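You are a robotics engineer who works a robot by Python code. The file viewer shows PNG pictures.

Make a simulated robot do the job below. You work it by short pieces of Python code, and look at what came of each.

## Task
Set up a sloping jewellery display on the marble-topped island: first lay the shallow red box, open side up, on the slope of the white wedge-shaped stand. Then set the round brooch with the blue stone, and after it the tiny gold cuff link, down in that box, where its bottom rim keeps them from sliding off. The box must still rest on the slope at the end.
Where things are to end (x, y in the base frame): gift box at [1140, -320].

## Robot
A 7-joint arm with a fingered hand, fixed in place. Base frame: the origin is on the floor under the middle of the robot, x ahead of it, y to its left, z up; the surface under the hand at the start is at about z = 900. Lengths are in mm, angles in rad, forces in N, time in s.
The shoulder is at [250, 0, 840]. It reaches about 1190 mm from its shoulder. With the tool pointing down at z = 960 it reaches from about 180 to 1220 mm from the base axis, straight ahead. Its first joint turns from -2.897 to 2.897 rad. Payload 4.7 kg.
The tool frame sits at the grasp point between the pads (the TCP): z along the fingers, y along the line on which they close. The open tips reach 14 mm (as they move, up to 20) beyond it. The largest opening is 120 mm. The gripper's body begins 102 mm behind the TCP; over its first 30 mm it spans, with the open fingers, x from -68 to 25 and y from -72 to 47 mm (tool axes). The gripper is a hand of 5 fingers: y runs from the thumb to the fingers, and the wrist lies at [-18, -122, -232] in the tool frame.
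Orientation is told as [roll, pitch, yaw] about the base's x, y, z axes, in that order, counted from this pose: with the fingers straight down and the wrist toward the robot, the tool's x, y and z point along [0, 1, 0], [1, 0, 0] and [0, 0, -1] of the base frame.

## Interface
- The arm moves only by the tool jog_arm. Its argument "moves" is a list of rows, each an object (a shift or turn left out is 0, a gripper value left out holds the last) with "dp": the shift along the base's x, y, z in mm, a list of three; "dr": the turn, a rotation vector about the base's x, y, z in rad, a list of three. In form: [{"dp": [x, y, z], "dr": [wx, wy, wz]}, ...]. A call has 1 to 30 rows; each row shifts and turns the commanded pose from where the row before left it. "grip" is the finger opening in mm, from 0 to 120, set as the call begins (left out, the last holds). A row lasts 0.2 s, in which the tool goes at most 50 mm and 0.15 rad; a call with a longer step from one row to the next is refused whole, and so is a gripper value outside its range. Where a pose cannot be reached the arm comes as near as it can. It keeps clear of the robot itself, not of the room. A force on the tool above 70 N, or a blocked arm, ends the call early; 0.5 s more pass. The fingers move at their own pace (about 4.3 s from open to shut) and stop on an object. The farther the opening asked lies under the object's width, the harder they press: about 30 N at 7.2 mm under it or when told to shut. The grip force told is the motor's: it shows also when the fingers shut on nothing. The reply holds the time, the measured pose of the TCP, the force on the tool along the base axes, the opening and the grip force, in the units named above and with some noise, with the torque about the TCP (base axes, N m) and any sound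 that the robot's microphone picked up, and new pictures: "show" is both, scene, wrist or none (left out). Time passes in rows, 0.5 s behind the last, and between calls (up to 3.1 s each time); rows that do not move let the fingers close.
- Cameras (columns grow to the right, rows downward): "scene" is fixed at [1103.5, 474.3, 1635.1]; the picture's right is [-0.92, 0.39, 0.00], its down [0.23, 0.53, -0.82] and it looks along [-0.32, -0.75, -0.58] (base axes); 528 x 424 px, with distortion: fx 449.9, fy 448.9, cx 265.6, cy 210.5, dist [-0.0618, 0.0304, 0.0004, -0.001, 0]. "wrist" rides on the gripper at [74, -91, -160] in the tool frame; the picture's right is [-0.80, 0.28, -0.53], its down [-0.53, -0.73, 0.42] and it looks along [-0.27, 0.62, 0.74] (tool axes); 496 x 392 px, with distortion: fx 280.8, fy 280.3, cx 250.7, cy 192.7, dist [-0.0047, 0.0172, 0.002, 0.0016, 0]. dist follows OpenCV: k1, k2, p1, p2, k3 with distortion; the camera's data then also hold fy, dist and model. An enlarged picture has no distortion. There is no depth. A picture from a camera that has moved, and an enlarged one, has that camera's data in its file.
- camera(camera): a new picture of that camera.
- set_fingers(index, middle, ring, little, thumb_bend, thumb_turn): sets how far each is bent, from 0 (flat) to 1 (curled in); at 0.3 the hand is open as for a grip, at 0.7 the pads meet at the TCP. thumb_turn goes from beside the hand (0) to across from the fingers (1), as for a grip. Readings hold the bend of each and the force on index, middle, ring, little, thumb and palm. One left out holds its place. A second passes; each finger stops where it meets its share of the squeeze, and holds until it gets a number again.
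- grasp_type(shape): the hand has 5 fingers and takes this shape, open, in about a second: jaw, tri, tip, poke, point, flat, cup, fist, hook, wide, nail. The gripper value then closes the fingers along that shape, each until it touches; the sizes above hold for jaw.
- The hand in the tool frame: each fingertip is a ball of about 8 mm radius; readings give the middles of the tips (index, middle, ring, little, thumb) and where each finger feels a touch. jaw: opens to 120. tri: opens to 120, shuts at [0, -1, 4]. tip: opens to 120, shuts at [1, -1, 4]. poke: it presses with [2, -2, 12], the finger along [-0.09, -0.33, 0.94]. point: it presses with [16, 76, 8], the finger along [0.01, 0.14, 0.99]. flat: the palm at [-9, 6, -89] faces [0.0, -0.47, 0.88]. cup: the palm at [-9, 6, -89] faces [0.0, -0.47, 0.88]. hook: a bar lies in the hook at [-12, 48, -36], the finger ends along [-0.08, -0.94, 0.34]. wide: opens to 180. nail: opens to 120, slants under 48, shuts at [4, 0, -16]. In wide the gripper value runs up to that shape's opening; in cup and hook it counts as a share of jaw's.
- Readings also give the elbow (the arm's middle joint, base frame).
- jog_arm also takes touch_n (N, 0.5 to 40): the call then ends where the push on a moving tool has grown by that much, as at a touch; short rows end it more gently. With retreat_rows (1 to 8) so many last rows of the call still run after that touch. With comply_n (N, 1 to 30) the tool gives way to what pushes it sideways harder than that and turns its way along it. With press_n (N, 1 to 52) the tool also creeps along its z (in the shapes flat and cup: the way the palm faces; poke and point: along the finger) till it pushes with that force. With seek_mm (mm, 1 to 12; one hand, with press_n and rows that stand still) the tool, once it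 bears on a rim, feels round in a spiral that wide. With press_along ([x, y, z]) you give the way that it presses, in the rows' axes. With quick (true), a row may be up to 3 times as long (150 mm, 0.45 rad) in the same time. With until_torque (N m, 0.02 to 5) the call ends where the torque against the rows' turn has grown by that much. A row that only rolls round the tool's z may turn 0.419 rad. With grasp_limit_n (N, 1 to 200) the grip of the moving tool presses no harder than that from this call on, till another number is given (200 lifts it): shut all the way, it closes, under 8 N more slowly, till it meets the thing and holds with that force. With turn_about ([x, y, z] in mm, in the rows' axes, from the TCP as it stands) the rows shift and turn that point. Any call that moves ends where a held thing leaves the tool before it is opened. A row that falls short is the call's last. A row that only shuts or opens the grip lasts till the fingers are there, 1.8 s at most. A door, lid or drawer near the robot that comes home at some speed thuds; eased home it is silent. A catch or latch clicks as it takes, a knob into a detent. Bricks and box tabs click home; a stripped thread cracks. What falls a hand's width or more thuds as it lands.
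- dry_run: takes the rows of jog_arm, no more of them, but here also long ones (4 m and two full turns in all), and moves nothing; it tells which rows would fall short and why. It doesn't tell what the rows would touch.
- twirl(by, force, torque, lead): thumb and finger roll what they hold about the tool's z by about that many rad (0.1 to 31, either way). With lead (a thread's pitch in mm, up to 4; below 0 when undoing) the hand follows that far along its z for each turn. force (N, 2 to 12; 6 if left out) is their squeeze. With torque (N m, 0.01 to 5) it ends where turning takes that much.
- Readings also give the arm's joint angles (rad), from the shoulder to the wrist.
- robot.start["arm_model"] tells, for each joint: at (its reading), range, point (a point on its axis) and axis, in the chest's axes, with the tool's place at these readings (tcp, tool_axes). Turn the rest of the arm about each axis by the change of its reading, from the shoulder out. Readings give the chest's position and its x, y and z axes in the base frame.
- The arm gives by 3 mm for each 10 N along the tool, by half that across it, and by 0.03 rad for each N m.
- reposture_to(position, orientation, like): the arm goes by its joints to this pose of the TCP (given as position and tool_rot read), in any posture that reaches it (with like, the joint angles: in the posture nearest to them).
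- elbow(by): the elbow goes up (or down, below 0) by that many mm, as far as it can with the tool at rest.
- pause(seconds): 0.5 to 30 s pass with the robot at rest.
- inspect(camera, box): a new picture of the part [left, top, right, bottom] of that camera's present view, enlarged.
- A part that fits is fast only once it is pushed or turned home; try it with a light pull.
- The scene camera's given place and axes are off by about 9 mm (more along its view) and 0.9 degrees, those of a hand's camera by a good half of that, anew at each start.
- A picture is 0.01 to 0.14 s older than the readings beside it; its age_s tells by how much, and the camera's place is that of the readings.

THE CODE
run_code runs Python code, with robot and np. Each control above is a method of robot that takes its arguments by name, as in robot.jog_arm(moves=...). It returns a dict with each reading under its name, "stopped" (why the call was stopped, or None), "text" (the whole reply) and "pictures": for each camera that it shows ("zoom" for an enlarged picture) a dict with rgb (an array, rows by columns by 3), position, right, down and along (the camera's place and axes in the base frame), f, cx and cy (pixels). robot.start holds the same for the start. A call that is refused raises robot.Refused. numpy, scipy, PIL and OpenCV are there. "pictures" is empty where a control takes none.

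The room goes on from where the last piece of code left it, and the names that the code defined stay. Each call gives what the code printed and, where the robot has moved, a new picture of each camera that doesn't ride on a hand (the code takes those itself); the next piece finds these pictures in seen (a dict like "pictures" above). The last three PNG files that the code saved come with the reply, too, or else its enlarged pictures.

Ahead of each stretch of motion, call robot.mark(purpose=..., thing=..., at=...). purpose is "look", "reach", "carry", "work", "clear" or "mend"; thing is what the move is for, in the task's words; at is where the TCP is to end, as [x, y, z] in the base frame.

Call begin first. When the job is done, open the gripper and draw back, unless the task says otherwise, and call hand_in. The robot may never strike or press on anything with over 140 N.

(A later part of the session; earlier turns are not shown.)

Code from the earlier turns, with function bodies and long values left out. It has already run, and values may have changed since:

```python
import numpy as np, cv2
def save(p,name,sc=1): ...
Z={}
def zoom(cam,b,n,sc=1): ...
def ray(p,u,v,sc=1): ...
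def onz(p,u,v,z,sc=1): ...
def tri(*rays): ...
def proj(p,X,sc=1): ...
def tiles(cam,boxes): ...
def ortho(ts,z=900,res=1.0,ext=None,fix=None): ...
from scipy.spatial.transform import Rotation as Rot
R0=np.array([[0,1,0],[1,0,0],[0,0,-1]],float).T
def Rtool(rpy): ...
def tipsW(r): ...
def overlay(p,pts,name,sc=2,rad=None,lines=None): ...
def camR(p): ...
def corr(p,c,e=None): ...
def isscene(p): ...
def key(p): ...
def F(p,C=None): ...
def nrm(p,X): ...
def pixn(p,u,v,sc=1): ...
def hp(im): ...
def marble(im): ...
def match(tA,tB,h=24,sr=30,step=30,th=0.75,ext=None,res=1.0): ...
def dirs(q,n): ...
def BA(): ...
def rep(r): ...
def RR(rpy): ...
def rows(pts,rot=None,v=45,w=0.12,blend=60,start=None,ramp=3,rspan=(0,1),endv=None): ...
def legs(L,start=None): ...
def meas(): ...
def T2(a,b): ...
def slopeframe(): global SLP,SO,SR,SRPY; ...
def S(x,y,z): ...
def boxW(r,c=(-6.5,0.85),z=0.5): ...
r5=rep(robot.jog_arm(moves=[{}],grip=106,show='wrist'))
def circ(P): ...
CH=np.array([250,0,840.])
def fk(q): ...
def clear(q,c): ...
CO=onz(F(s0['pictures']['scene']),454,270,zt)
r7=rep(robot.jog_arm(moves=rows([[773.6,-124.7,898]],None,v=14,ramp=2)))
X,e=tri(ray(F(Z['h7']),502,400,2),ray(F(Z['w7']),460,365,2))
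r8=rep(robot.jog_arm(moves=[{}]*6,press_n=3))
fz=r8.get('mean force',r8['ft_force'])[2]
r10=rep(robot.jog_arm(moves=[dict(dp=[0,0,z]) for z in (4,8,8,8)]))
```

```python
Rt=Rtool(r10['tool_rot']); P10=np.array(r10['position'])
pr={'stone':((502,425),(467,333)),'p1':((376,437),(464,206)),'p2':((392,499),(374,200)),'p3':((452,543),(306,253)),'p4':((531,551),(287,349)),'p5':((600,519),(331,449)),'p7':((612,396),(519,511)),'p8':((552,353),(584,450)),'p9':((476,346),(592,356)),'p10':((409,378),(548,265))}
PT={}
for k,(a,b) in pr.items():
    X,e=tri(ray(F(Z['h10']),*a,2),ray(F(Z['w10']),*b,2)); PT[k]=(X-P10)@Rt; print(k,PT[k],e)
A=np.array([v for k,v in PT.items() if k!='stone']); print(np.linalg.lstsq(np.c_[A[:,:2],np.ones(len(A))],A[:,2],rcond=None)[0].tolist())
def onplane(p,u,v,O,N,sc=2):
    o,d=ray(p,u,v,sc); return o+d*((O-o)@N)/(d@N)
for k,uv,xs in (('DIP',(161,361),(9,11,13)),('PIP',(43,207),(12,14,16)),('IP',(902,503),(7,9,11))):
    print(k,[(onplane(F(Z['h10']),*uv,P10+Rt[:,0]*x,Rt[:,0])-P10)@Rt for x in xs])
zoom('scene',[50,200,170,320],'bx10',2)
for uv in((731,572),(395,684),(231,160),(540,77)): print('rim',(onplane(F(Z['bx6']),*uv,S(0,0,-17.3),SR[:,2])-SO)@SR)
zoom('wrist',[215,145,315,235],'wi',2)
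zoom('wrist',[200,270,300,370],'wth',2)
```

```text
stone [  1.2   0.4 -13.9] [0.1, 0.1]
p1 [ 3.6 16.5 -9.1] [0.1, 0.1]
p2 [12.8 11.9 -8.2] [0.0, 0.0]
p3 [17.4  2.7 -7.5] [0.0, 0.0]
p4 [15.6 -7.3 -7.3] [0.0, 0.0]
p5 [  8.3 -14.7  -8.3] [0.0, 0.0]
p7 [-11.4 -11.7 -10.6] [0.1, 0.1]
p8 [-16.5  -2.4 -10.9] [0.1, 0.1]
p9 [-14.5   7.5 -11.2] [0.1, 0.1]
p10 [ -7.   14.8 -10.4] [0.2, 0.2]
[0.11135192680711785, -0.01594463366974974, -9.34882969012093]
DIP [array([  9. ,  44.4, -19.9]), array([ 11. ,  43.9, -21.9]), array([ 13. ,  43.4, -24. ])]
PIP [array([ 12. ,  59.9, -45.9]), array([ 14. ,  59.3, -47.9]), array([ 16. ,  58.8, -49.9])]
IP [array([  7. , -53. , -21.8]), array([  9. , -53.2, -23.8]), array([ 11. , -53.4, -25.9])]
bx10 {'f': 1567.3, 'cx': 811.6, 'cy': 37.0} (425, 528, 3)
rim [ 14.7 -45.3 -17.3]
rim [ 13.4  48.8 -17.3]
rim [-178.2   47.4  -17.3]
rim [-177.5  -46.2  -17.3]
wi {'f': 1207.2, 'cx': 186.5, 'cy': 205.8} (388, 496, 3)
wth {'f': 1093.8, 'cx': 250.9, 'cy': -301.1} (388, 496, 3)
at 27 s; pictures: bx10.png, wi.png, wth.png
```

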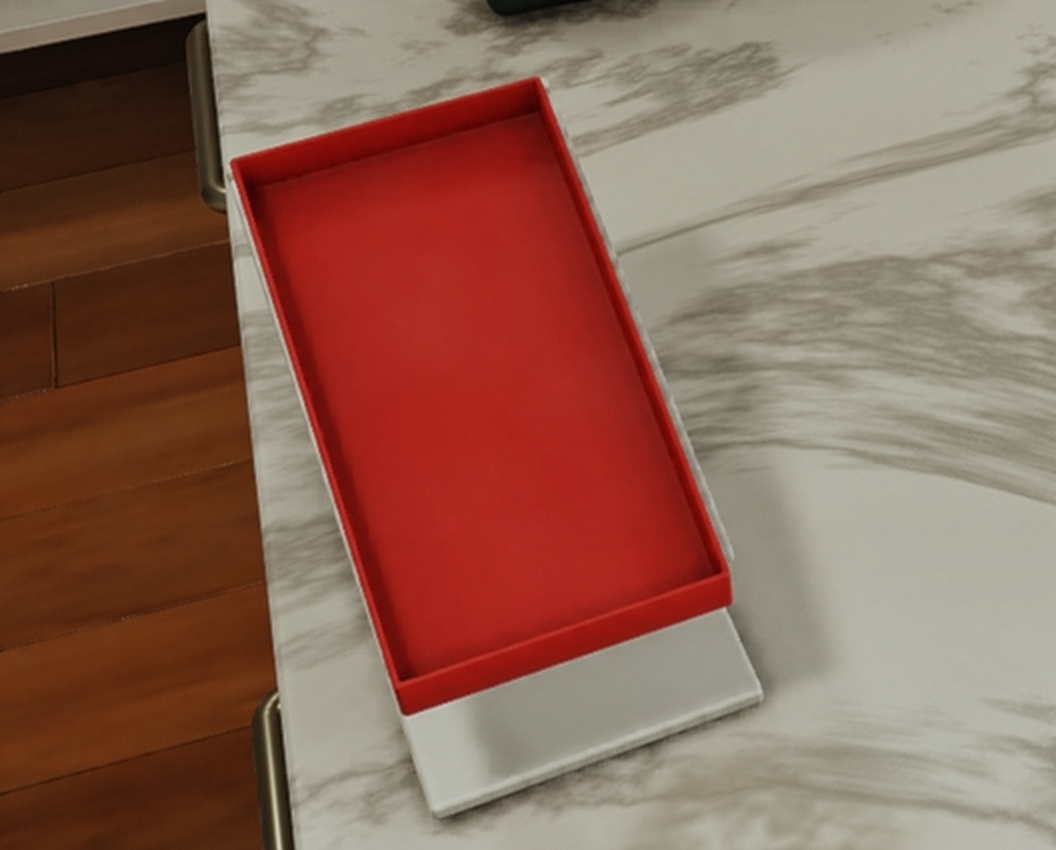

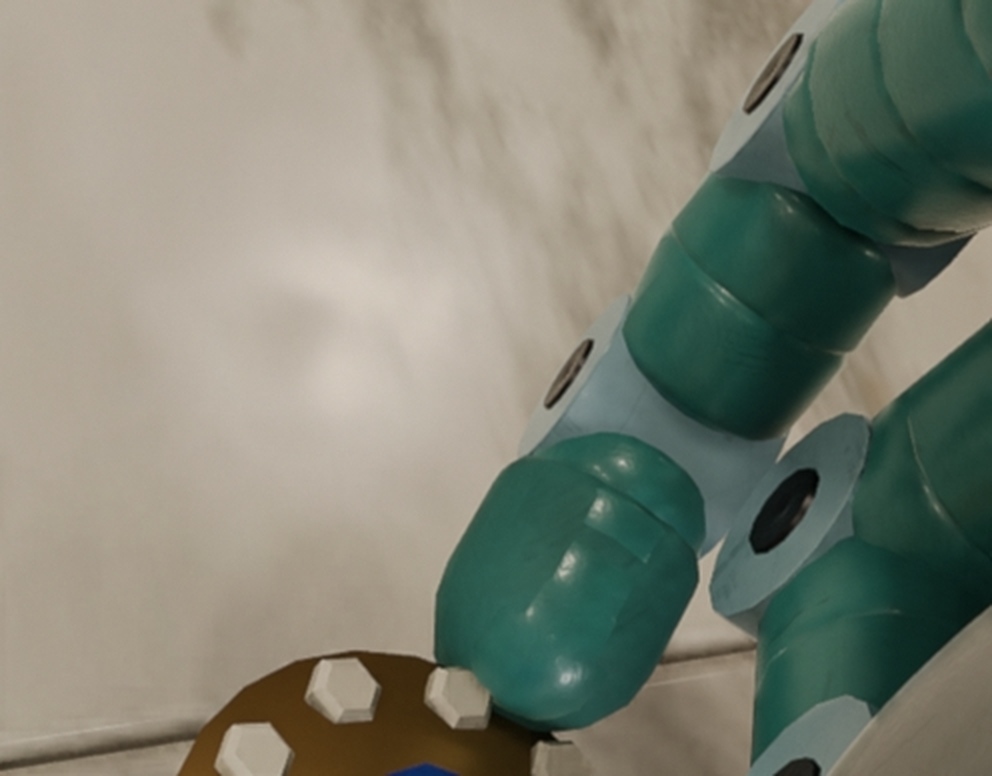

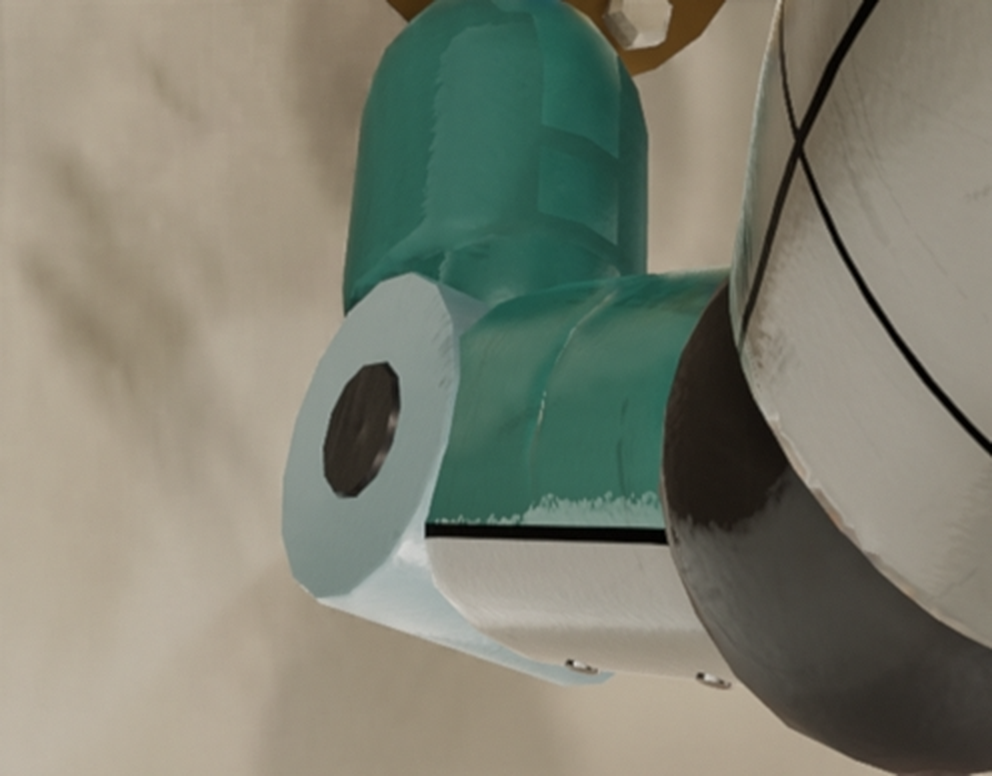

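```python
for k,a,zn,b in (('DIP',(161,361),'wi',(568,373)),('PIP',(43,207),'wi',(773,73)),('IP',(902,503),'wth',(362,429))):
    X,e=tri(ray(F(Z['h10']),*a,2),ray(F(Z[zn]),*b,2)); print(k,(X-P10)@Rt,e)
for z in(-1.5,-2.5,-4): print('floor corner',[(onplane(F(Z['bx6']),*uv,S(0,0,z),SR[:,2])-SO)@SR for uv in((539,111),(247,190))])
print('inner rim',[(onplane(F(Z['bx6']),*uv,S(0,0,-17.3),SR[:,2])-SO)@SR for uv in((535,82),(240,163),(722,571),(402,680))])
from scipy.optimize import minimize
def cap(a,b,ra,rb,n=14):
    t=np.linspace(0,1,n)[:,None]; return np.c_[np.array(a)*(1-t)+np.array(b)*t,ra*(1-t)+rb*t]
def hand(o):
    return np.vstack([cap([2.5,24.6+o,-15.2],[3,44+o,-21.5],8.7,8),cap([3,44+o,-21.5],[5,59+o,-47],8,9),cap([2.3,-26.3-o,-16.3],[-1,-53-o,-22.3],9.3,9.5),cap([-1,-53-o,-22.3],[-3,-55-o,-55],9.5,10),[[2,19.5+o,-6.5,0.8],[2,-19.5-o,-6.8,0.8]]])
H=np.vstack([hand(0),hand(5)])
t=np.linspace(0,2*np.pi,24,endpoint=False); bx=20*np.cos(t); by=20*np.sin(t)
BRT=np.c_[0.5+bx,by,-6.3+0.111*bx-0.016*by,0*t+1.6]
WALLS=[([12,-45.5,-17.3],[14.3,47.8,0]),([-178,-45.5,-17.3],[14.3,-43.2,0]),([-178,45.5,-17.3],[14.3,47.8,0])]; FL=-2.3
def dwall(P,r):
    return np.concatenate([(lambda q:np.linalg.norm(np.maximum(q,0),axis=1)+np.minimum(q.max(1),0))(np.abs(P-(np.array(a)+b)/2)-(np.array(b)-a)/2)-r for a,b in WALLS])
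def Rrel(yaw,tx,ty): return Rot.from_euler('ZXY',[yaw,tx,ty]).as_matrix()
SOL={}
for lam in (0.02,0.5):
  for yaw in(-0.5,0,0.3,0.5,0.7,0.85,1.0,1.3):
    best=None
    for x0 in([-12,-10,-12,0.3,0],[-45,0,0,0,0],[-25,0,-8,0.2,0.1],[-15,-15,-10,0.3,0.1]):
        sc=np.array([1,1,1,.02,.02])
        def cons(x):
            x=x*sc;R=Rrel(yaw,x[3],x[4]);h=H[:,:3]@R.T+x[:3];b=BRT[:,:3]@R.T+x[:3]
            return np.r_[dwall(h,H[:,3])-1.5,FL-h[:,2]-H[:,3]-0.5,FL-b[:,2]-1.6,12-b[:,0]-1.2-2.5,b[:,1]+43.2-1.2-3]
        s=minimize(lambda x:-x[2]-lam*x[0]+0.01*(x[4]-5.5)**2,np.array(x0)/sc,constraints=dict(type='ineq',fun=cons),method='SLSQP')
        if cons(s.x).min()>-0.05 and(best is None or s.fun<best.fun): best=s
    x=best.x*sc;R=Rrel(yaw,x[3],x[4]);c=R@[0.5,0,-4.7]+x[:3]; SOL[lam,yaw]=(x,R)
    wr=S(*x[:3])+SR@R@[-18,-122,-232]
    print(lam,yaw,'tcp',x[:3],'tilt deg',np.degrees(x[3:]),'centre',c,'height %.1f gap %.1f'%(FL-c[2],12-c[0]-21.2),'wrist dist %.0f'%np.linalg.norm(wr-CH))
print(np.linalg.norm(fk(r5['joint angles'])[2][5]-CH),np.linalg.norm(fk([0.326, 0.829, -0.038, 0.562, 0.028, 1.073, -0.541])[2][5]-CH))
```

```text
DIP [  7.   45.  -18.2] [0.3, 0.3]
PIP [ 10.   60.5 -44.7] [0.6, 0.6]
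IP [  4.8 -53.2 -19.2] [0.5, 0.5]
floor corner [array([-176.4,  -44. ,   -1.5]), array([-177.4,   45.6,   -1.5])]
floor corner [array([-175.7,  -43.9,   -2.5]), array([-176.7,   45.6,   -2.5])]
floor corner [array([-174.6,  -43.7,   -4. ]), array([-175.5,   45.6,   -4. ])]
inner rim [array([-176.1,  -44.3,  -17.3]), array([-176.2,   45.3,  -17.3]), array([ 13.4, -43.1, -17.3]), array([ 12.9,  46.8, -17.3])]
0.02 -0.5 tcp [-26.7 -18.3  -4.1] tilt deg [14.7  6.5] centre [-26.2 -17.2  -8.7] height 6.4 gap 17.0 wrist dist 954
0.02 0 tcp [  -11.6 72473.1     2.4] tilt deg [-121679.1       6.3] centre [  -11.6 72473.1    -2.3] height 0.0 gap 2.4 wrist dist 73201
0.02 0.3 tcp [ -11.6 9049.6    2.4] tilt deg [1440.9    6.3] centre [ -11.6 9049.7   -2.3] height 0.0 gap 2.4 wrist dist 9778
0.02 0.5 tcp [-10.5 -17.9  -4. ] tilt deg [14.6  8. ] centre [-11.2 -16.9  -8.6] height 6.3 gap 2.0 wrist dist 884
0.02 0.7 tcp [-16.9  -7.6  -1.3] tilt deg [9.7 7.5] centre [-17.5  -7.1  -6. ] height 3.7 gap 8.3 wrist dist 866
0.02 0.85 tcp [-31.4   0.2   0.5] tilt deg [6.  6.7] centre [-31.8   0.5  -4.2] height 1.9 gap 22.6 wrist dist 861
0.02 1.0 tcp [-45.1   2.4   2.4] tilt deg [0.9 6.3] centre [-45.2   2.4  -2.3] height 0.0 gap 36.0 wrist dist 851
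0.02 1.3 tcp [-53.1 -10.    2.4] tilt deg [0.9 6.3] centre [-53.2 -10.   -2.3] height 0.0 gap 44.0 wrist dist 856
0.5 -0.5 tcp [-10.1  20.2  -5. ] tilt deg [-13.8  10.9] centre [-11.   19.4  -9.6] height 7.3 gap 1.8 wrist dist 924
0.5 0 tcp [   -11.6 762263.7      2.4] tilt deg [-88559.1      6.3] centre [   -11.6 762263.7     -2.3] height 0.0 gap 2.4 wrist dist 762990
0.5 0.3 tcp [-10.3 -20.3  -5.6] tilt deg [14.1 12.1] centre [-11.1 -19.3 -10.1] height 7.8 gap 1.9 wrist dist 892
0.5 0.5 tcp [-10.  -16.7  -4. ] tilt deg [14.4 11.7] centre [-10.9 -15.9  -8.5] height 6.2 gap 1.7 wrist dist 882
0.5 0.7 tcp [ -9.8 -15.   -3.4] tilt deg [13.5 11.3] centre [-10.8 -14.4  -8. ] height 5.7 gap 1.6 wrist dist 869
0.5 0.85 tcp [-9.6 -8.6 -4. ] tilt deg [14.6 10.4] centre [-10.7  -8.1  -8.6] height 6.3 gap 1.5 wrist dist 875
0.5 1.0 tcp [-9.4  0.  -4.5] tilt deg [15.4  9.9] centre [-10.6   0.4  -9. ] height 6.7 gap 1.4 wrist dist 883
0.5 1.3 tcp [-9.   0.  -5.6] tilt deg [17.3  8.6] centre [-10.4   0.2 -10.1] height 7.8 gap 1.2 wrist dist 892
892.1026870929155 909.8897651261263
at 27 s; pictures: none, as the robot has not moved
```

```python
RB=Rrel(0.62,np.radians(14),np.radians(8)); TB=np.array([-11.5,-16,-3.7])
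def gaps(T,R,H=H):
    h=H[:,:3]@R.T+T;b=BRT[:,:3]@R.T+T;n=len(h);d=dwall(h,H[:,3])
    print('hand to low/near/far wall',[round(d[i*n:(i+1)*n].min(),1) for i in range(3)],'hand floor %.1f brooch floor %.1f low wall %.1f near wall %.1f'%((FL-h[:,2]-H[:,3]).min(),(FL-b[:,2]-1.6).min(),(12-b[:,0]-1.2).min(),(b[:,1]+42).min()))
gaps(TB,RB)
def rpyof(Rw): return Rot.from_matrix(Rw@R0.T).as_euler('xyz')
rpyB=rpyof(SR@RB); placeB=S(*TB); preB=S(*(TB-[0,0,24])); print(rpyB.tolist(),placeB,preB,np.linalg.norm(preB+SR@RB@[-18,-122,-232]-CH))
mv=rows([[790,-132,1000],[1075,-236,1022],preB],rpyB,v=34,blend=60,rspan=(0.05,0.8),ramp=4); print(len(mv))
d=robot.dry_run(moves=mv); print(d['text'])
if 'every row is in reach' in d['text']:
    robot.mark(purpose='carry',thing='round brooch with the blue stone',at=[float(x) for x in placeB])
    r11=rep(robot.jog_arm(moves=mv))
    print('corner',clear(r11['joint angles'],CO))
    def inS(r): return (np.array(r['position'])-SO)@SR, SR.T@Rtool(r['tool_rot'])
    print(inS(r11)[0])
    RIM=np.array([S(x,y,-17.3) for x,y in((14.3,-45.5),(14.3,47.8),(-178,47.8),(-178,-45.5),(14.3,-45.5))])
    def brW(r): return np.array(r['position'])+np.c_[0.5+1.06*bx,1.06*by,-7.5+0.111*bx-0.016*by]@Rtool(r['tool_rot']).T
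    zoom('scene',[75,245,165,315],'h11'); zoom('wrist',[140,140,380,390],'w11')
    overlay(F(Z['w11']),tipsW(r11)[[0,4]],'a.png',rad=8,lines=[RIM,brW(r11)])
    overlay(F(Z['h11']),tipsW(r11)[[0,4]],'b.png',rad=8,lines=[RIM,brW(r11)])
```

```text
hand to low/near/far wall [np.float64(3.6), np.float64(2.2), np.float64(3.6)] hand floor 0.5 brooch floor 1.4 low wall 3.7 near wall 7.4
[-0.11985747629469382, 0.05215015325120542, -0.5513271133863793] [1111.4 -261.2  969.6] [1110.6 -253.7  992.4] 885.7226830418523
17
every row is in reach
fingertips at the last pose, as now bent (base frame): [[1134.0, -263.0, 1006.0], [1109.0, -256.0, 1062.0], [1098.0, -269.0, 1072.0], [1090.0, -281.0, 1080.0], [1091.0, -236.0, 1011.0]]
t 31.3 pos [1109.7, -253.7, 992.1] rot [-0.114, 0.054, -0.556] F [0.3, -0.3, 1.2] w 32.1 gf 5.3 stopped None
  ff [4.6, 0.0, 0.0, 0.1, 4.8, 0.0] tips [[3.2, 25.4, -15.1], [-10.0, -4.1, -68.5], [-29.8, -5.8, -75.6], [-43.5, -6.9, -82.5], [2.4, -27.2, -15.5]] q [0.239, 0.721, 0.072, 0.716, -0.295, 1.103, 0.337] elbow [605.9, -87.6, 1163.6]
   touch [[0.3, 19.5, -6.8], None, None, None, [2.3, -19.9, -7.9]]
   joints allow a turn about the tool's z of [0.698, -0.873]
corner 79.2845001689135
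[-11.3 -16.8 -27.4]
h11 {'f': 2583.4, 'cx': 1106.9, 'cy': -191.3} (425, 528, 3)
w11 {'f': 436.6, 'cx': 233.8, 'cy': 82.3} (388, 496, 3)
at 31 s; pictures: scene, w11.png, a.png, b.png
```

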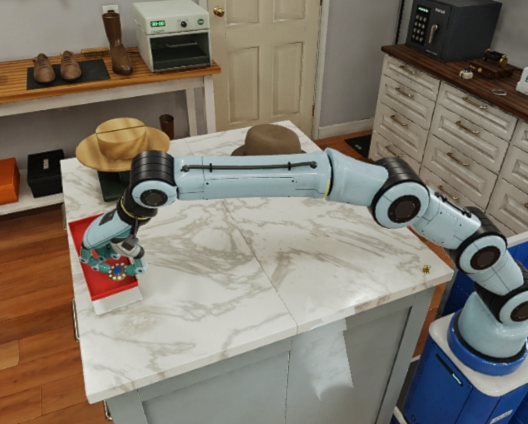

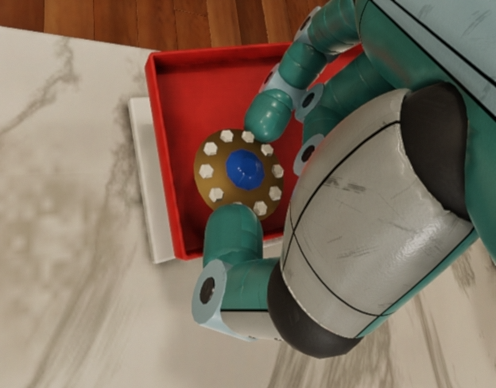

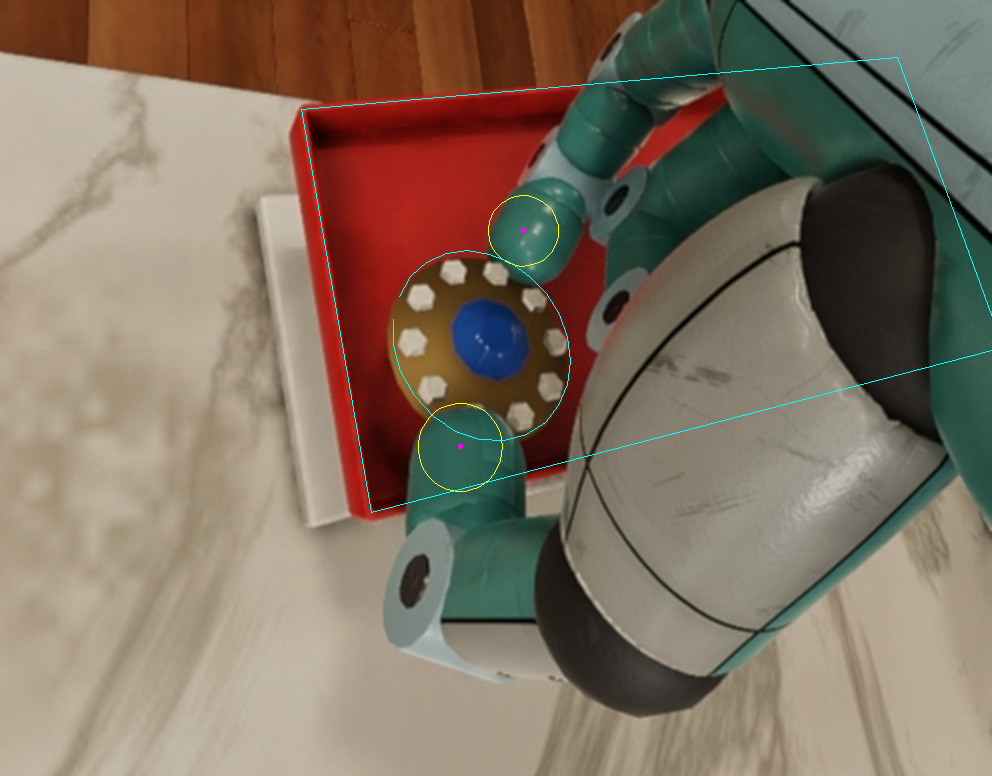

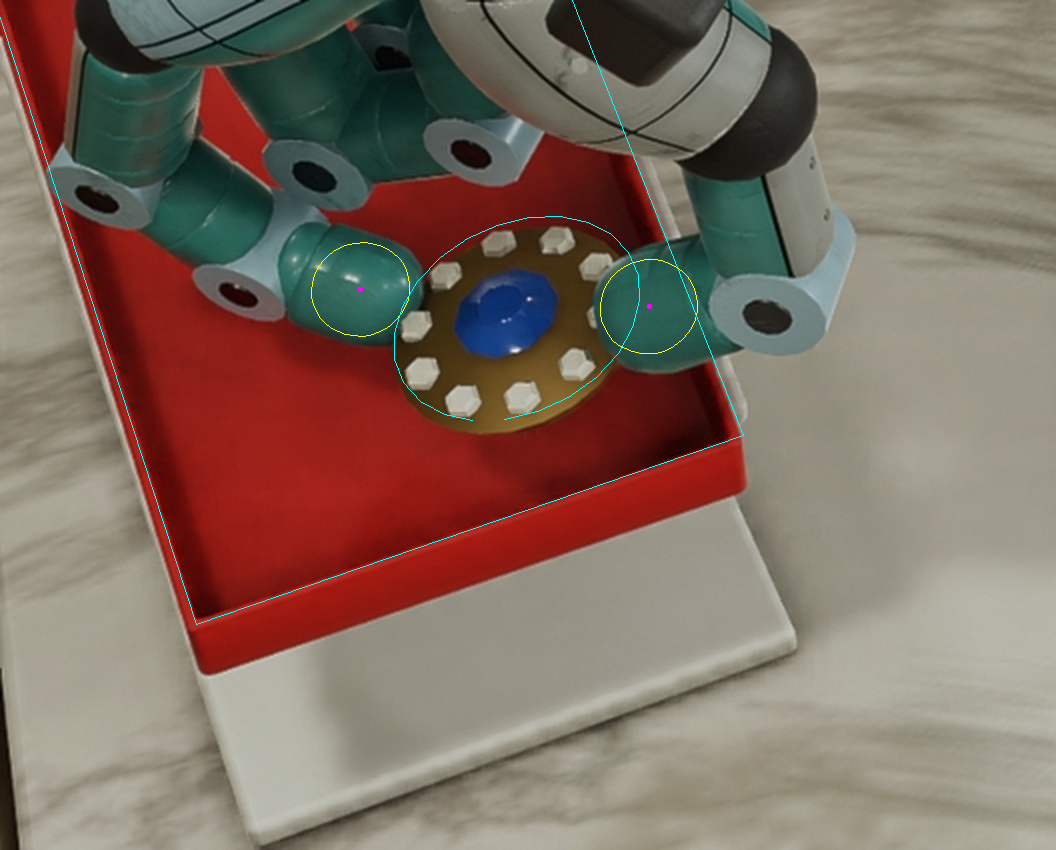

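```python
def TS(za,a,zb,b):
    X,e=tri(ray(F(Z[za]),*a,2),ray(F(Z[zb]),*b,2)); return (X-SO)@SR,e
for k,a,b in(('stone',(504,301),(498,335)),('p3',(423,371),(421,295)),('p4',(463,399),(412,340)),('p5',(522,395),(433,386)),('p1',(416,323),(496,271)),('near corner',(743,437),(370,513)),('far corner',(195,625),(302,106)),('IP',(767,316),(415,580))):
    print(k,TS('h11',a,'w11',b))
T,R=inS(r11); print('pred stone',T+R@PT['stone'],'p4',T+R@PT['p4'])
r12=rep(robot.jog_arm(moves=rows([S(-12.3,-16,-9)],rpyB,v=5,ramp=1),touch_n=1.5))
T,R=inS(r12); print(T); gaps(T,R)
zoom('scene',[75,250,165,320],'h12',2); zoom('wrist',[165,160,345,345],'w12',2)
```

```text
stone (array([-16. , -14.8, -35.6]), [0.3, 0.3])
p3 (array([ -0.9,  -1.1, -42.8]), [4.2, 4.2])
p4 (array([ -0.8,  -7.6, -29.7]), [5.1, 5.1])
p5 (array([ -7.1, -17.9, -15. ]), [4.7, 4.7])
p1 (array([-21.1,  -0.3, -29.5]), [0.1, 0.1])
near corner (array([ 14.8, -45.4, -17.9]), [0.1, 0.1])
far corner (array([ 14.5,  48.2, -18.3]), [0.3, 0.3])
IP (array([ 18.6, -51.9, -63. ]), [1.1, 1.1])
pred stone [-14.2 -14.3 -40.9] p4 [  3.2 -12.3 -38.4]
t 32.6 pos [1110.9, -259.8, 976.5] rot [-0.123, 0.053, -0.548] F [0.0, 0.0, -0.1] w 32.1 gf 4.8 stopped None
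  ff [4.6, 0.0, 0.1, 0.0, 4.7, 0.0] tips [[3.2, 25.4, -15.1], [-10.0, -4.1, -68.5], [-29.8, -5.8, -75.6], [-43.5, -6.9, -82.5], [2.4, -27.2, -15.5]] q [0.246, 0.716, 0.091, 0.738, -0.3, 1.065, 0.332] elbow [603.9, -87.0, 1161.3]
   touch [[-0.3, 19.1, -7.3], None, None, None, [1.8, -21.5, -7.2]]
   joints allow a turn about the tool's z of [0.698, -0.873]
[-12.3 -16.3 -10.7]
hand to low/near/far wall [np.float64(9.9), np.float64(8.5), np.float64(8.1)] hand floor 7.5 brooch floor 8.4 low wall 4.5 near wall 7.1
h12 {'f': 2581.1, 'cx': 1106.4, 'cy': -220.1} (425, 528, 3)
w12 {'f': 588.8, 'cx': 239.2, 'cy': 68.9} (388, 496, 3)
at 33 s; pictures: scene, h12.png, w12.png
```

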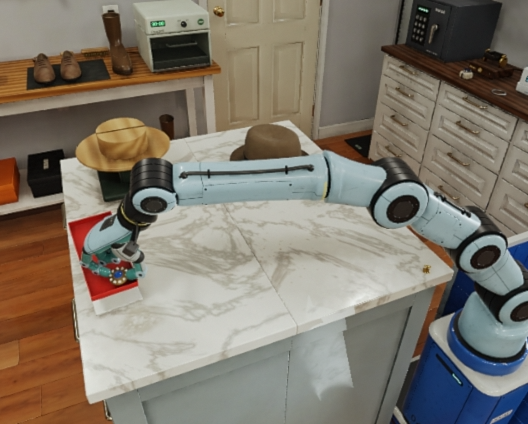

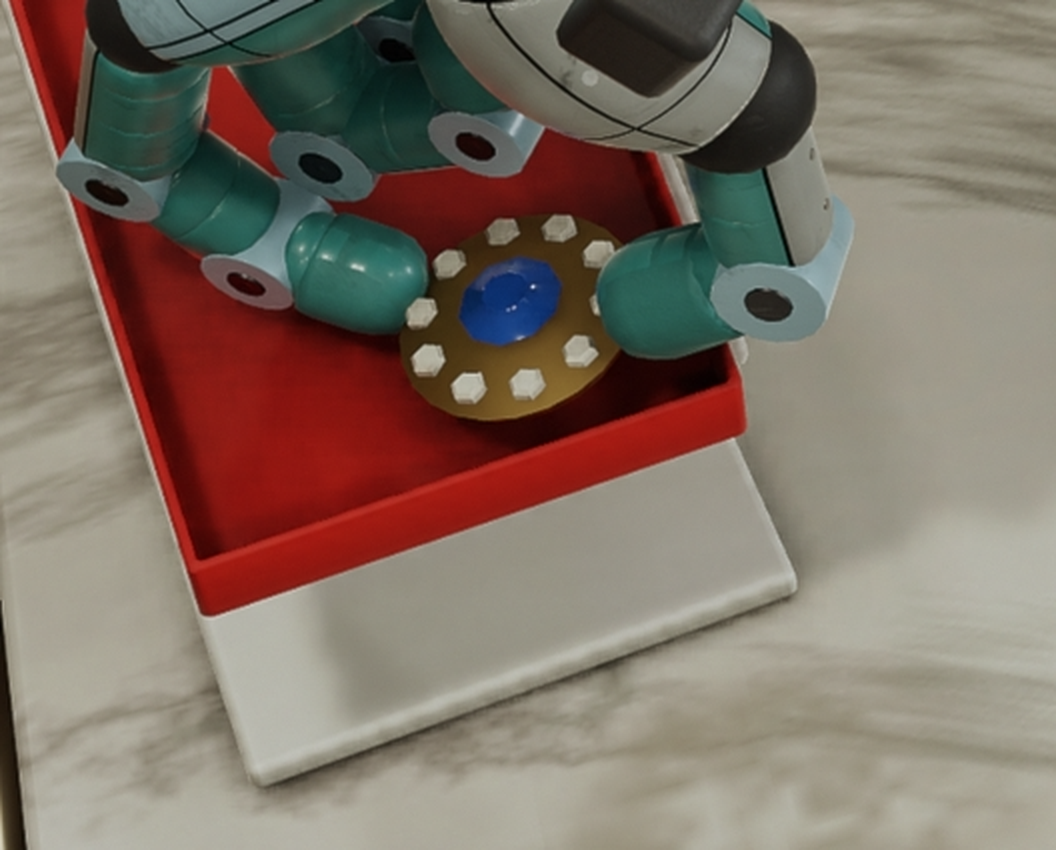

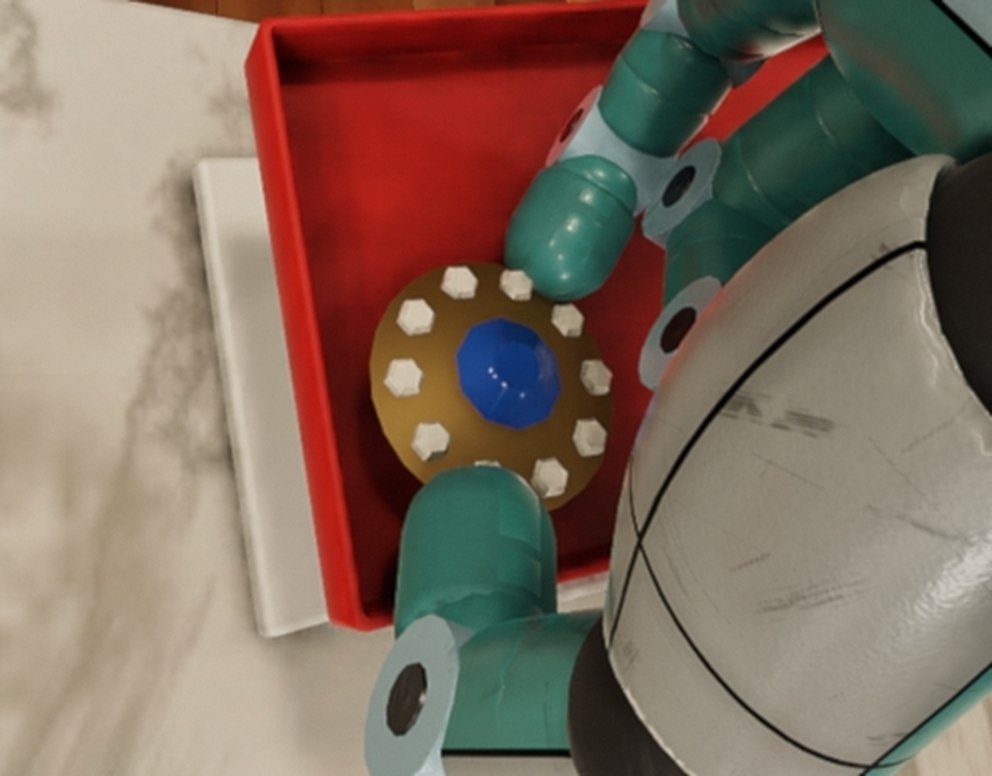

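```python
pr2={'stone':((508,288),(520,367)),'p1':((421,310),(516,283)),'p2':((428,358),(459,280)),'p3':((468,387),(416,315)),'p4':((527,382),(404,375)),'p5':((581,349),(432,437)),'p7':((598,252),(550,474)),'p8':((558,226),(590,436)),'p9':((502,229),(597,375)),'p10':((450,261),(568,318))}
for k,(a,b) in pr2.items():
    print(k,TS('h12',a,'w12',b),'pred',T+R@PT[k],'wrist shift mm',(pixn(Z['w12'],*b,2)-pixn(Z['w10'],*pr[k][1],2))*190)
print(TS('h12',(742,378),'w12',(360,617)),TS('h12',(194,567),'w12',(262,18)))
print('IP',TS('h12',(769,304),'w12',(407,698)),T+R@[4.8,-53.2,-19.2],'DIP',TS('h12',(245,283),'w12',(571,124)),T+R@[7,45,-18.2])
```

```text
stone (array([-20. , -14.6, -13.4]), [0.4, 0.4]) pred [-15.  -13.7 -24.1] wrist shift mm [-0.1  2. ]
p1 (array([-24.8,   0. ,  -7.4]), [0.3, 0.3]) pred [-21.   -0.1 -16. ] wrist shift mm [-0.4  1.2]
p2 (array([-13.7,   1.7,  -9.8]), [0.3, 0.3]) pred [-10.9   1.8 -17.4] wrist shift mm [-0.6  1.3]
p3 (array([ -4.8,  -3. , -11. ]), [0.5, 0.5]) pred [ -2.   -2.8 -19.6] wrist shift mm [-0.7  1.6]
p4 (array([  0. , -12.3, -14.5]), [0.7, 0.7]) pred [  2.3 -11.9 -21.6] wrist shift mm [-0.7  1.7]
p5 (array([ -2.1, -22.6, -15.7]), [0.7, 0.7]) pred [  0.5 -22.  -23.3] wrist shift mm [-0.6  1.7]
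p7 (array([-22.2, -31.7, -11.4]), [1.0, 1.0]) pred [-17.4 -31.1 -22.2] wrist shift mm [-0.5  1.4]
p8 (array([-33.9, -27.3,  -4.5]), [0.8, 0.8]) pred [-26.7 -26.8 -19.5] wrist shift mm [-0.5  1.4]
p9 (array([-38.1, -17.8,  -3.1]), [0.3, 0.3]) pred [-30.7 -17.7 -17.7] wrist shift mm [-0.2  1. ]
p10 (array([-33.8,  -7.4,  -5.6]), [0.2, 0.2]) pred [-28.7  -7.6 -16.2] wrist shift mm [-0.4  0.9]
(array([ 14.3, -45.7, -17.3]), [0.5, 0.5]) (array([ 14.2,  48.3, -17.3]), [0.0, 0.0])
IP (array([ 16.3, -52.3, -43.6]), [1.6, 1.6]) [ 16.6 -53.3 -42.6] DIP (array([-39.9,  26.4, -11.1]), [0.3, 0.3]) [-36.5  25.6 -18.2]
at 33 s; pictures: none, as the robot has not moved
```

```python
mv=[dict(dp=[float(x) for x in SR@np.array([a,0.1,s])]) for a,s in((0.5,1.6),(0.5,1.6),(0.4,1.2),(0,1),(0,0.8),(0,0.7),(0,0.6),(0,0.5))]
r13=rep(robot.jog_arm(moves=mv,touch_n=1.2))
T,R=inS(r13); print(T); gaps(T,R)
zoom('scene',[75,250,165,320],'h13',2); zoom('wrist',[165,160,345,345],'w13',2)
```

```text
t 34.3 pos [1113.0, -259.9, 970.9] rot [-0.123, 0.053, -0.548] F [0.2, -0.2, 0.9] w 32.1 gf 4.8 stopped stopped in row 6: the force on the tool changed by as much as was asked; the commanded pose now lies on the row's line, as far along as the tool got
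  ff [6.1, 0.0, 0.0, 0.1, 5.4, 0.0] tips [[3.2, 25.4, -15.1], [-10.0, -4.1, -68.5], [-29.8, -5.8, -75.6], [-43.5, -6.9, -82.5], [2.4, -27.2, -15.5]] q [0.244, 0.712, 0.098, 0.747, -0.304, 1.054, 0.337] elbow [606.1, -87.2, 1158.7]
   touch [[1.2, 20.5, -7.0], None, None, None, [0.9, -22.2, -6.9]]
   joints allow a turn about the tool's z of [0.698, -0.873]
   stopped in row 6 the force on the tool changed by as much as was asked; the commanded pose now lies on the row's line, as far along as the tool got
[-10.8 -14.2  -5.3]
hand to low/near/far wall [np.float64(4.5), np.float64(4.4), np.float64(3.1)] hand floor 2.1 brooch floor 3.0 low wall 3.0 near wall 9.2
h13 {'f': 2581.1, 'cx': 1106.4, 'cy': -220.1} (425, 528, 3)
w13 {'f': 588.8, 'cx': 239.2, 'cy': 68.9} (388, 496, 3)
at 34 s; pictures: scene, h13.png, w13.png
```

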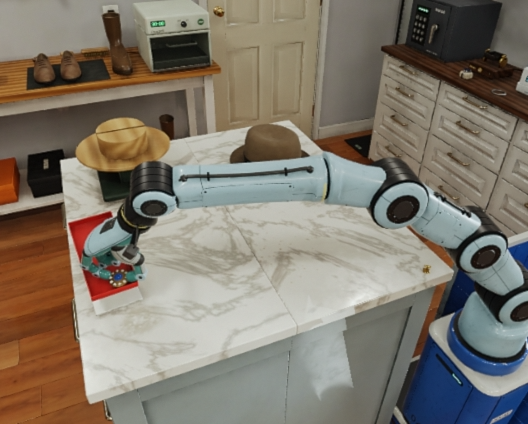

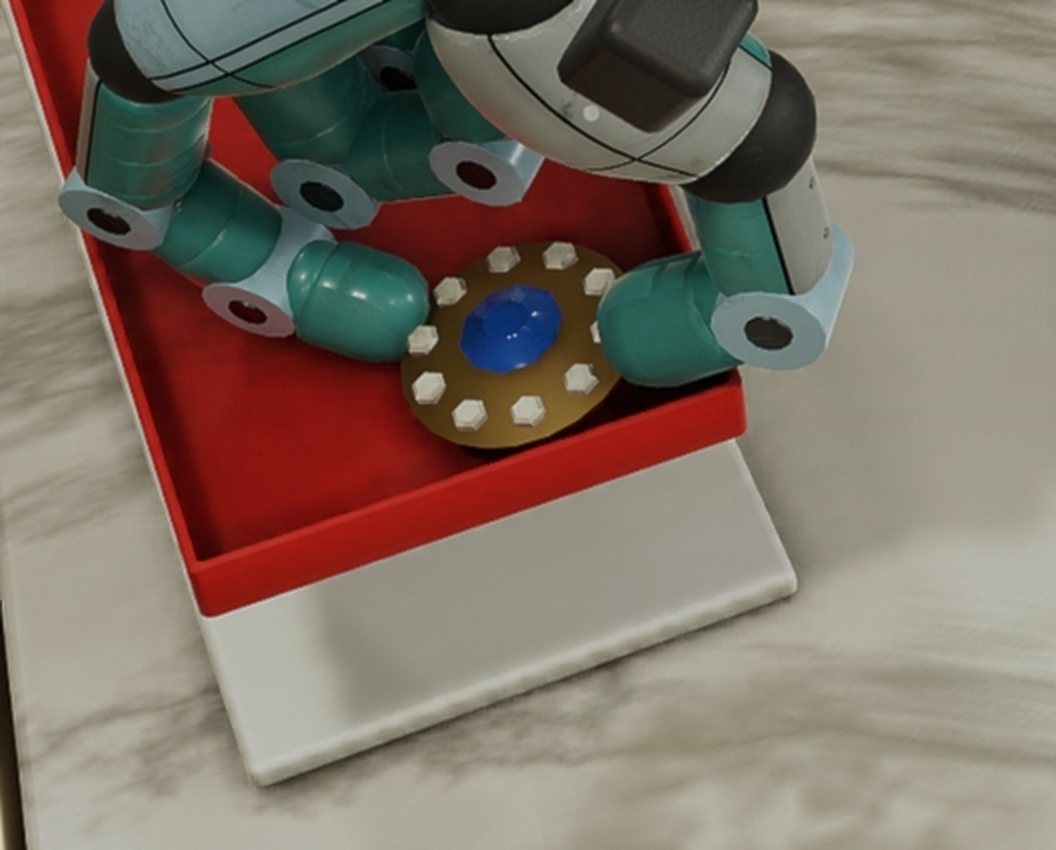

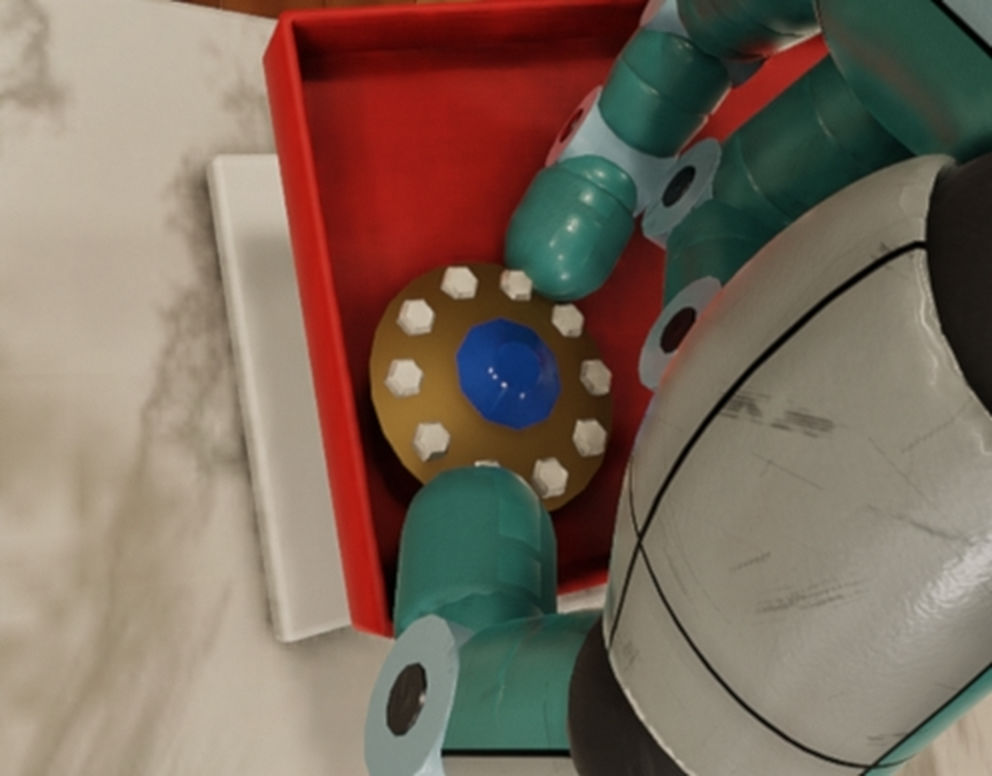

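```python
robot.mark(purpose='clear',thing='round brooch with the blue stone',at=[float(x) for x in S(-11,-15,-36)])
r14=rep(robot.jog_arm(moves=[dict(dp=[float(x) for x in SR@np.array([0,0,-1.8])]),{}],grip=43))
T,R=inS(r14); print(T)
zoom('scene',[75,250,165,320],'h14',2); zoom('wrist',[165,160,345,345],'w14',2)
```

```text
t 35.4 pos [1111.6, -259.6, 972.3] rot [-0.123, 0.053, -0.548] F [-0.2, 1.0, -0.8] w 41.9 gf 0.1 stopped None
  ff [0.0, 0.0, 0.1, 0.1, 0.0, 0.0] tips [[1.7, 29.7, -13.8], [-9.9, -6.1, -60.5], [-30.6, -6.9, -71.5], [-44.0, -9.6, -79.7], [0.7, -30.9, -15.8]] q [0.244, 0.71, 0.098, 0.747, -0.302, 1.056, 0.337] elbow [602.4, -87.3, 1162.8]
   joints allow a turn about the tool's z of [0.698, -0.873]
[-10.8 -15.6  -6.7]
h14 {'f': 2581.1, 'cx': 1106.4, 'cy': -220.1} (425, 528, 3)
w14 {'f': 588.8, 'cx': 239.2, 'cy': 68.9} (388, 496, 3)
at 35 s; pictures: scene, h14.png, w14.png
```

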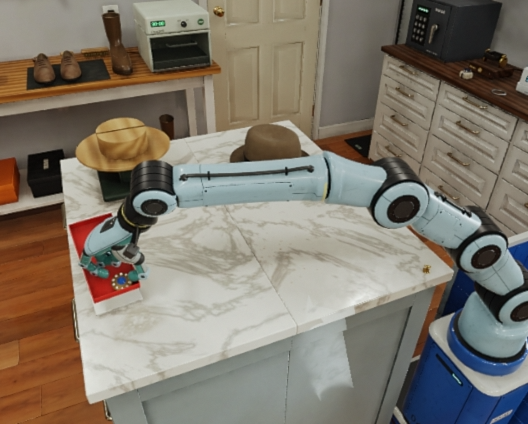

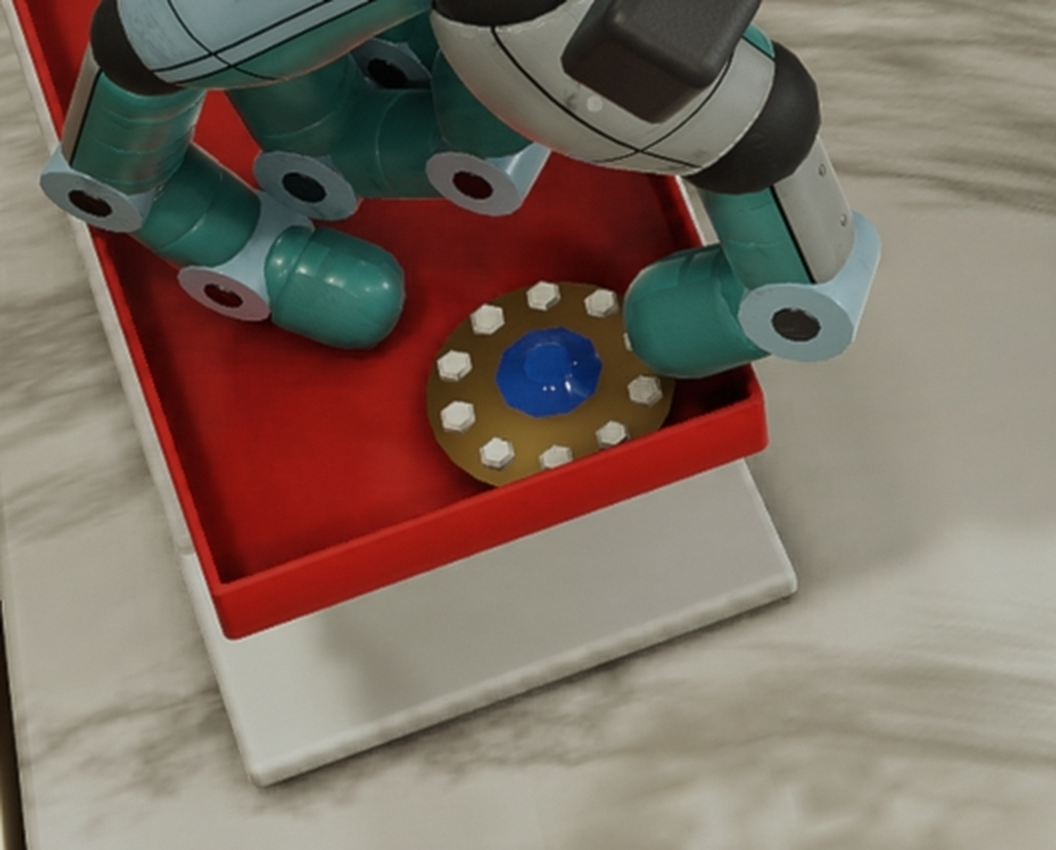

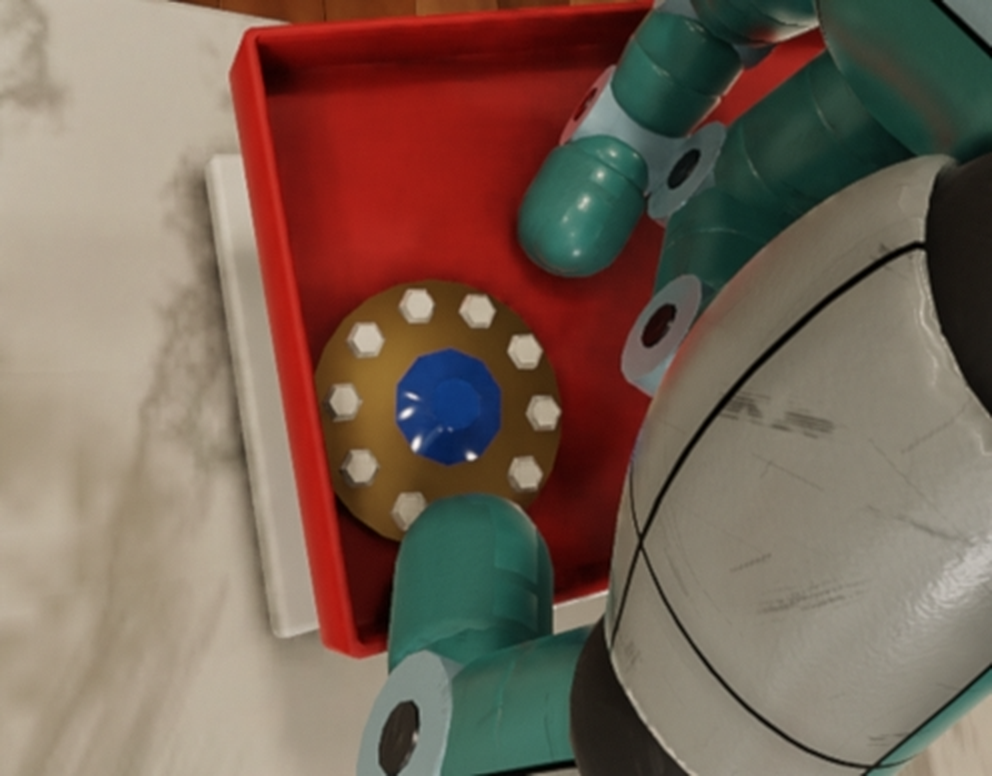

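```python
for uv in((764,398),(214,589)): print('rim',(onplane(F(Z['h14']),*uv,S(0,0,-17.3),SR[:,2])-SO)@SR)
print('brooch',(onplane(F(Z['h14']),545,361,S(0,0,-14),SR[:,2])-SO)@SR)
back=[1030,-228,1030]
mv1=rows([S(-11,-16,-58),back],[-0.06,0.02,-0.42],v=26,blend=25,ramp=3,rspan=(0.35,1))
mv2=rows([[520,-112,1020],[447.3,-92.4,958]],[0,0,0.91],v=46,blend=60,ramp=3,start=(back,[-0.06,0.02,-0.42]),rspan=(0,0.95))
print(len(mv1),len(mv2)); d=robot.dry_run(moves=mv1+mv2); print(d['text'])
if 'every row is in reach' in d['text']:
    robot.mark(purpose='clear',thing='round brooch with the blue stone',at=back)
    rep(robot.jog_arm(moves=mv1))
    robot.mark(purpose='reach',thing='tiny gold cuff link',at=[447.3,-92.4,918])
    rep(robot.grasp_type(shape='tip'))
    r15=rep(robot.jog_arm(moves=rows([[520,-112,1020],[447.3,-92.4,950]],[0,0,0.91],v=46,blend=60,ramp=3,rspan=(0,0.95)),grip=22))
    zoom('scene',[395,228,460,283],'h15'); zoom('wrist',[185,205,305,320],'w15')
    def cuff(c=(447.3,-92.4),a=-0.66,z=898.6):
        u=np.array([np.cos(a),np.sin(a),0]);v=np.array([-u[1],u[0],0]);c=np.array([*c,z]);q=((1,1),(1,-1),(-1,-1),(-1,1),(1,1))
        return [[c+7.9*(i*u+j*v)+[0,0,3] for i,j in q],[c+7.7*i*u+1.7*j*v+[0,0,17] for i,j in q]]
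    overlay(F(Z['w15']),tipsW(r15)[[0,4]],'a.png',rad=8,lines=cuff())
    overlay(F(Z['h15']),tipsW(r15)[[0,4]],'b.png',rad=8,lines=cuff())
    zoom('scene',[50,200,170,320],'bx15',2)
```

```text
rim [ 19.5 -47.4 -17.3]
rim [ 19.4  46.4 -17.3]
brooch [ -3.5 -15.8 -14. ]
8 17
every row is in reach
fingertips at the last pose, as now bent (base frame): [[465.0, -67.0, 974.0], [453.0, -102.0, 1021.0], [467.0, -116.0, 1032.0], [477.0, -126.0, 1039.0], [428.0, -116.0, 976.0]]
t 37.6 pos [1031.3, -227.3, 1030.9] rot [-0.065, 0.018, -0.417] F [-0.4, -0.6, -0.3] w 42.6 gf 0.0 stopped None
  ff [0.1, 0.0, 0.0, 0.0, 0.1, 0.1] tips [[1.7, 29.7, -13.8], [-10.0, -4.8, -55.5], [-29.8, -8.6, -65.6], [-44.3, -10.0, -72.9], [1.6, -30.7, -16.5]] q [0.264, 0.389, 0.185, 1.049, -0.18, 0.908, 0.199] elbow [499.6, -68.3, 1244.7]
   joints allow a turn about the tool's z of [1.396, -1.396]
t 38.5 pos [1031.3, -227.4, 1031.0] rot [-0.065, 0.018, -0.417] F [-0.7, 1.5, -0.5] w 110.1 gf 0.1 stopped None
  ff [0.1, 0.0, 0.0, 0.0, 0.1, 0.0] tips [[0.1, 68.0, 3.0], [-10.0, -4.8, -55.5], [-29.8, -8.6, -65.6], [-44.3, -10.0, -72.9], [2.1, -67.0, 3.1]] q [0.264, 0.391, 0.185, 1.047, -0.18, 0.909, 0.199] elbow [499.6, -68.3, 1244.7]
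t 42.6 pos [446.5, -91.9, 949.0] rot [0.001, -0.004, 0.905] F [-0.5, 0.9, 0.0] w 22.7 gf 0.2 stopped None
  ff [0.1, 0.0, 0.1, 0.0, 0.0, 0.0] tips [[1.0, 19.1, 4.2], [-11.4, -3.1, -55.9], [-29.7, -9.5, -65.9], [-43.0, -9.5, -72.5], [0.1, -21.0, 3.9]] q [0.979, -0.707, 0.431, 2.154, 0.614, 1.51, -2.002] elbow [145.5, 153.0, 1272.3]
   joints allow a turn about the tool's z of [1.222, -1.571]
h15 {'f': 3416.7, 'cx': -978.8, 'cy': -133.9} (425, 528, 3)
w15 {'f': 947.8, 'cx': 267.5, 'cy': -41.6} (388, 496, 3)
bx15 {'f': 1567.3, 'cx': 811.6, 'cy': 37.0} (425, 528, 3)
at 43 s; pictures: scene, a.png, b.png, bx15.png
```

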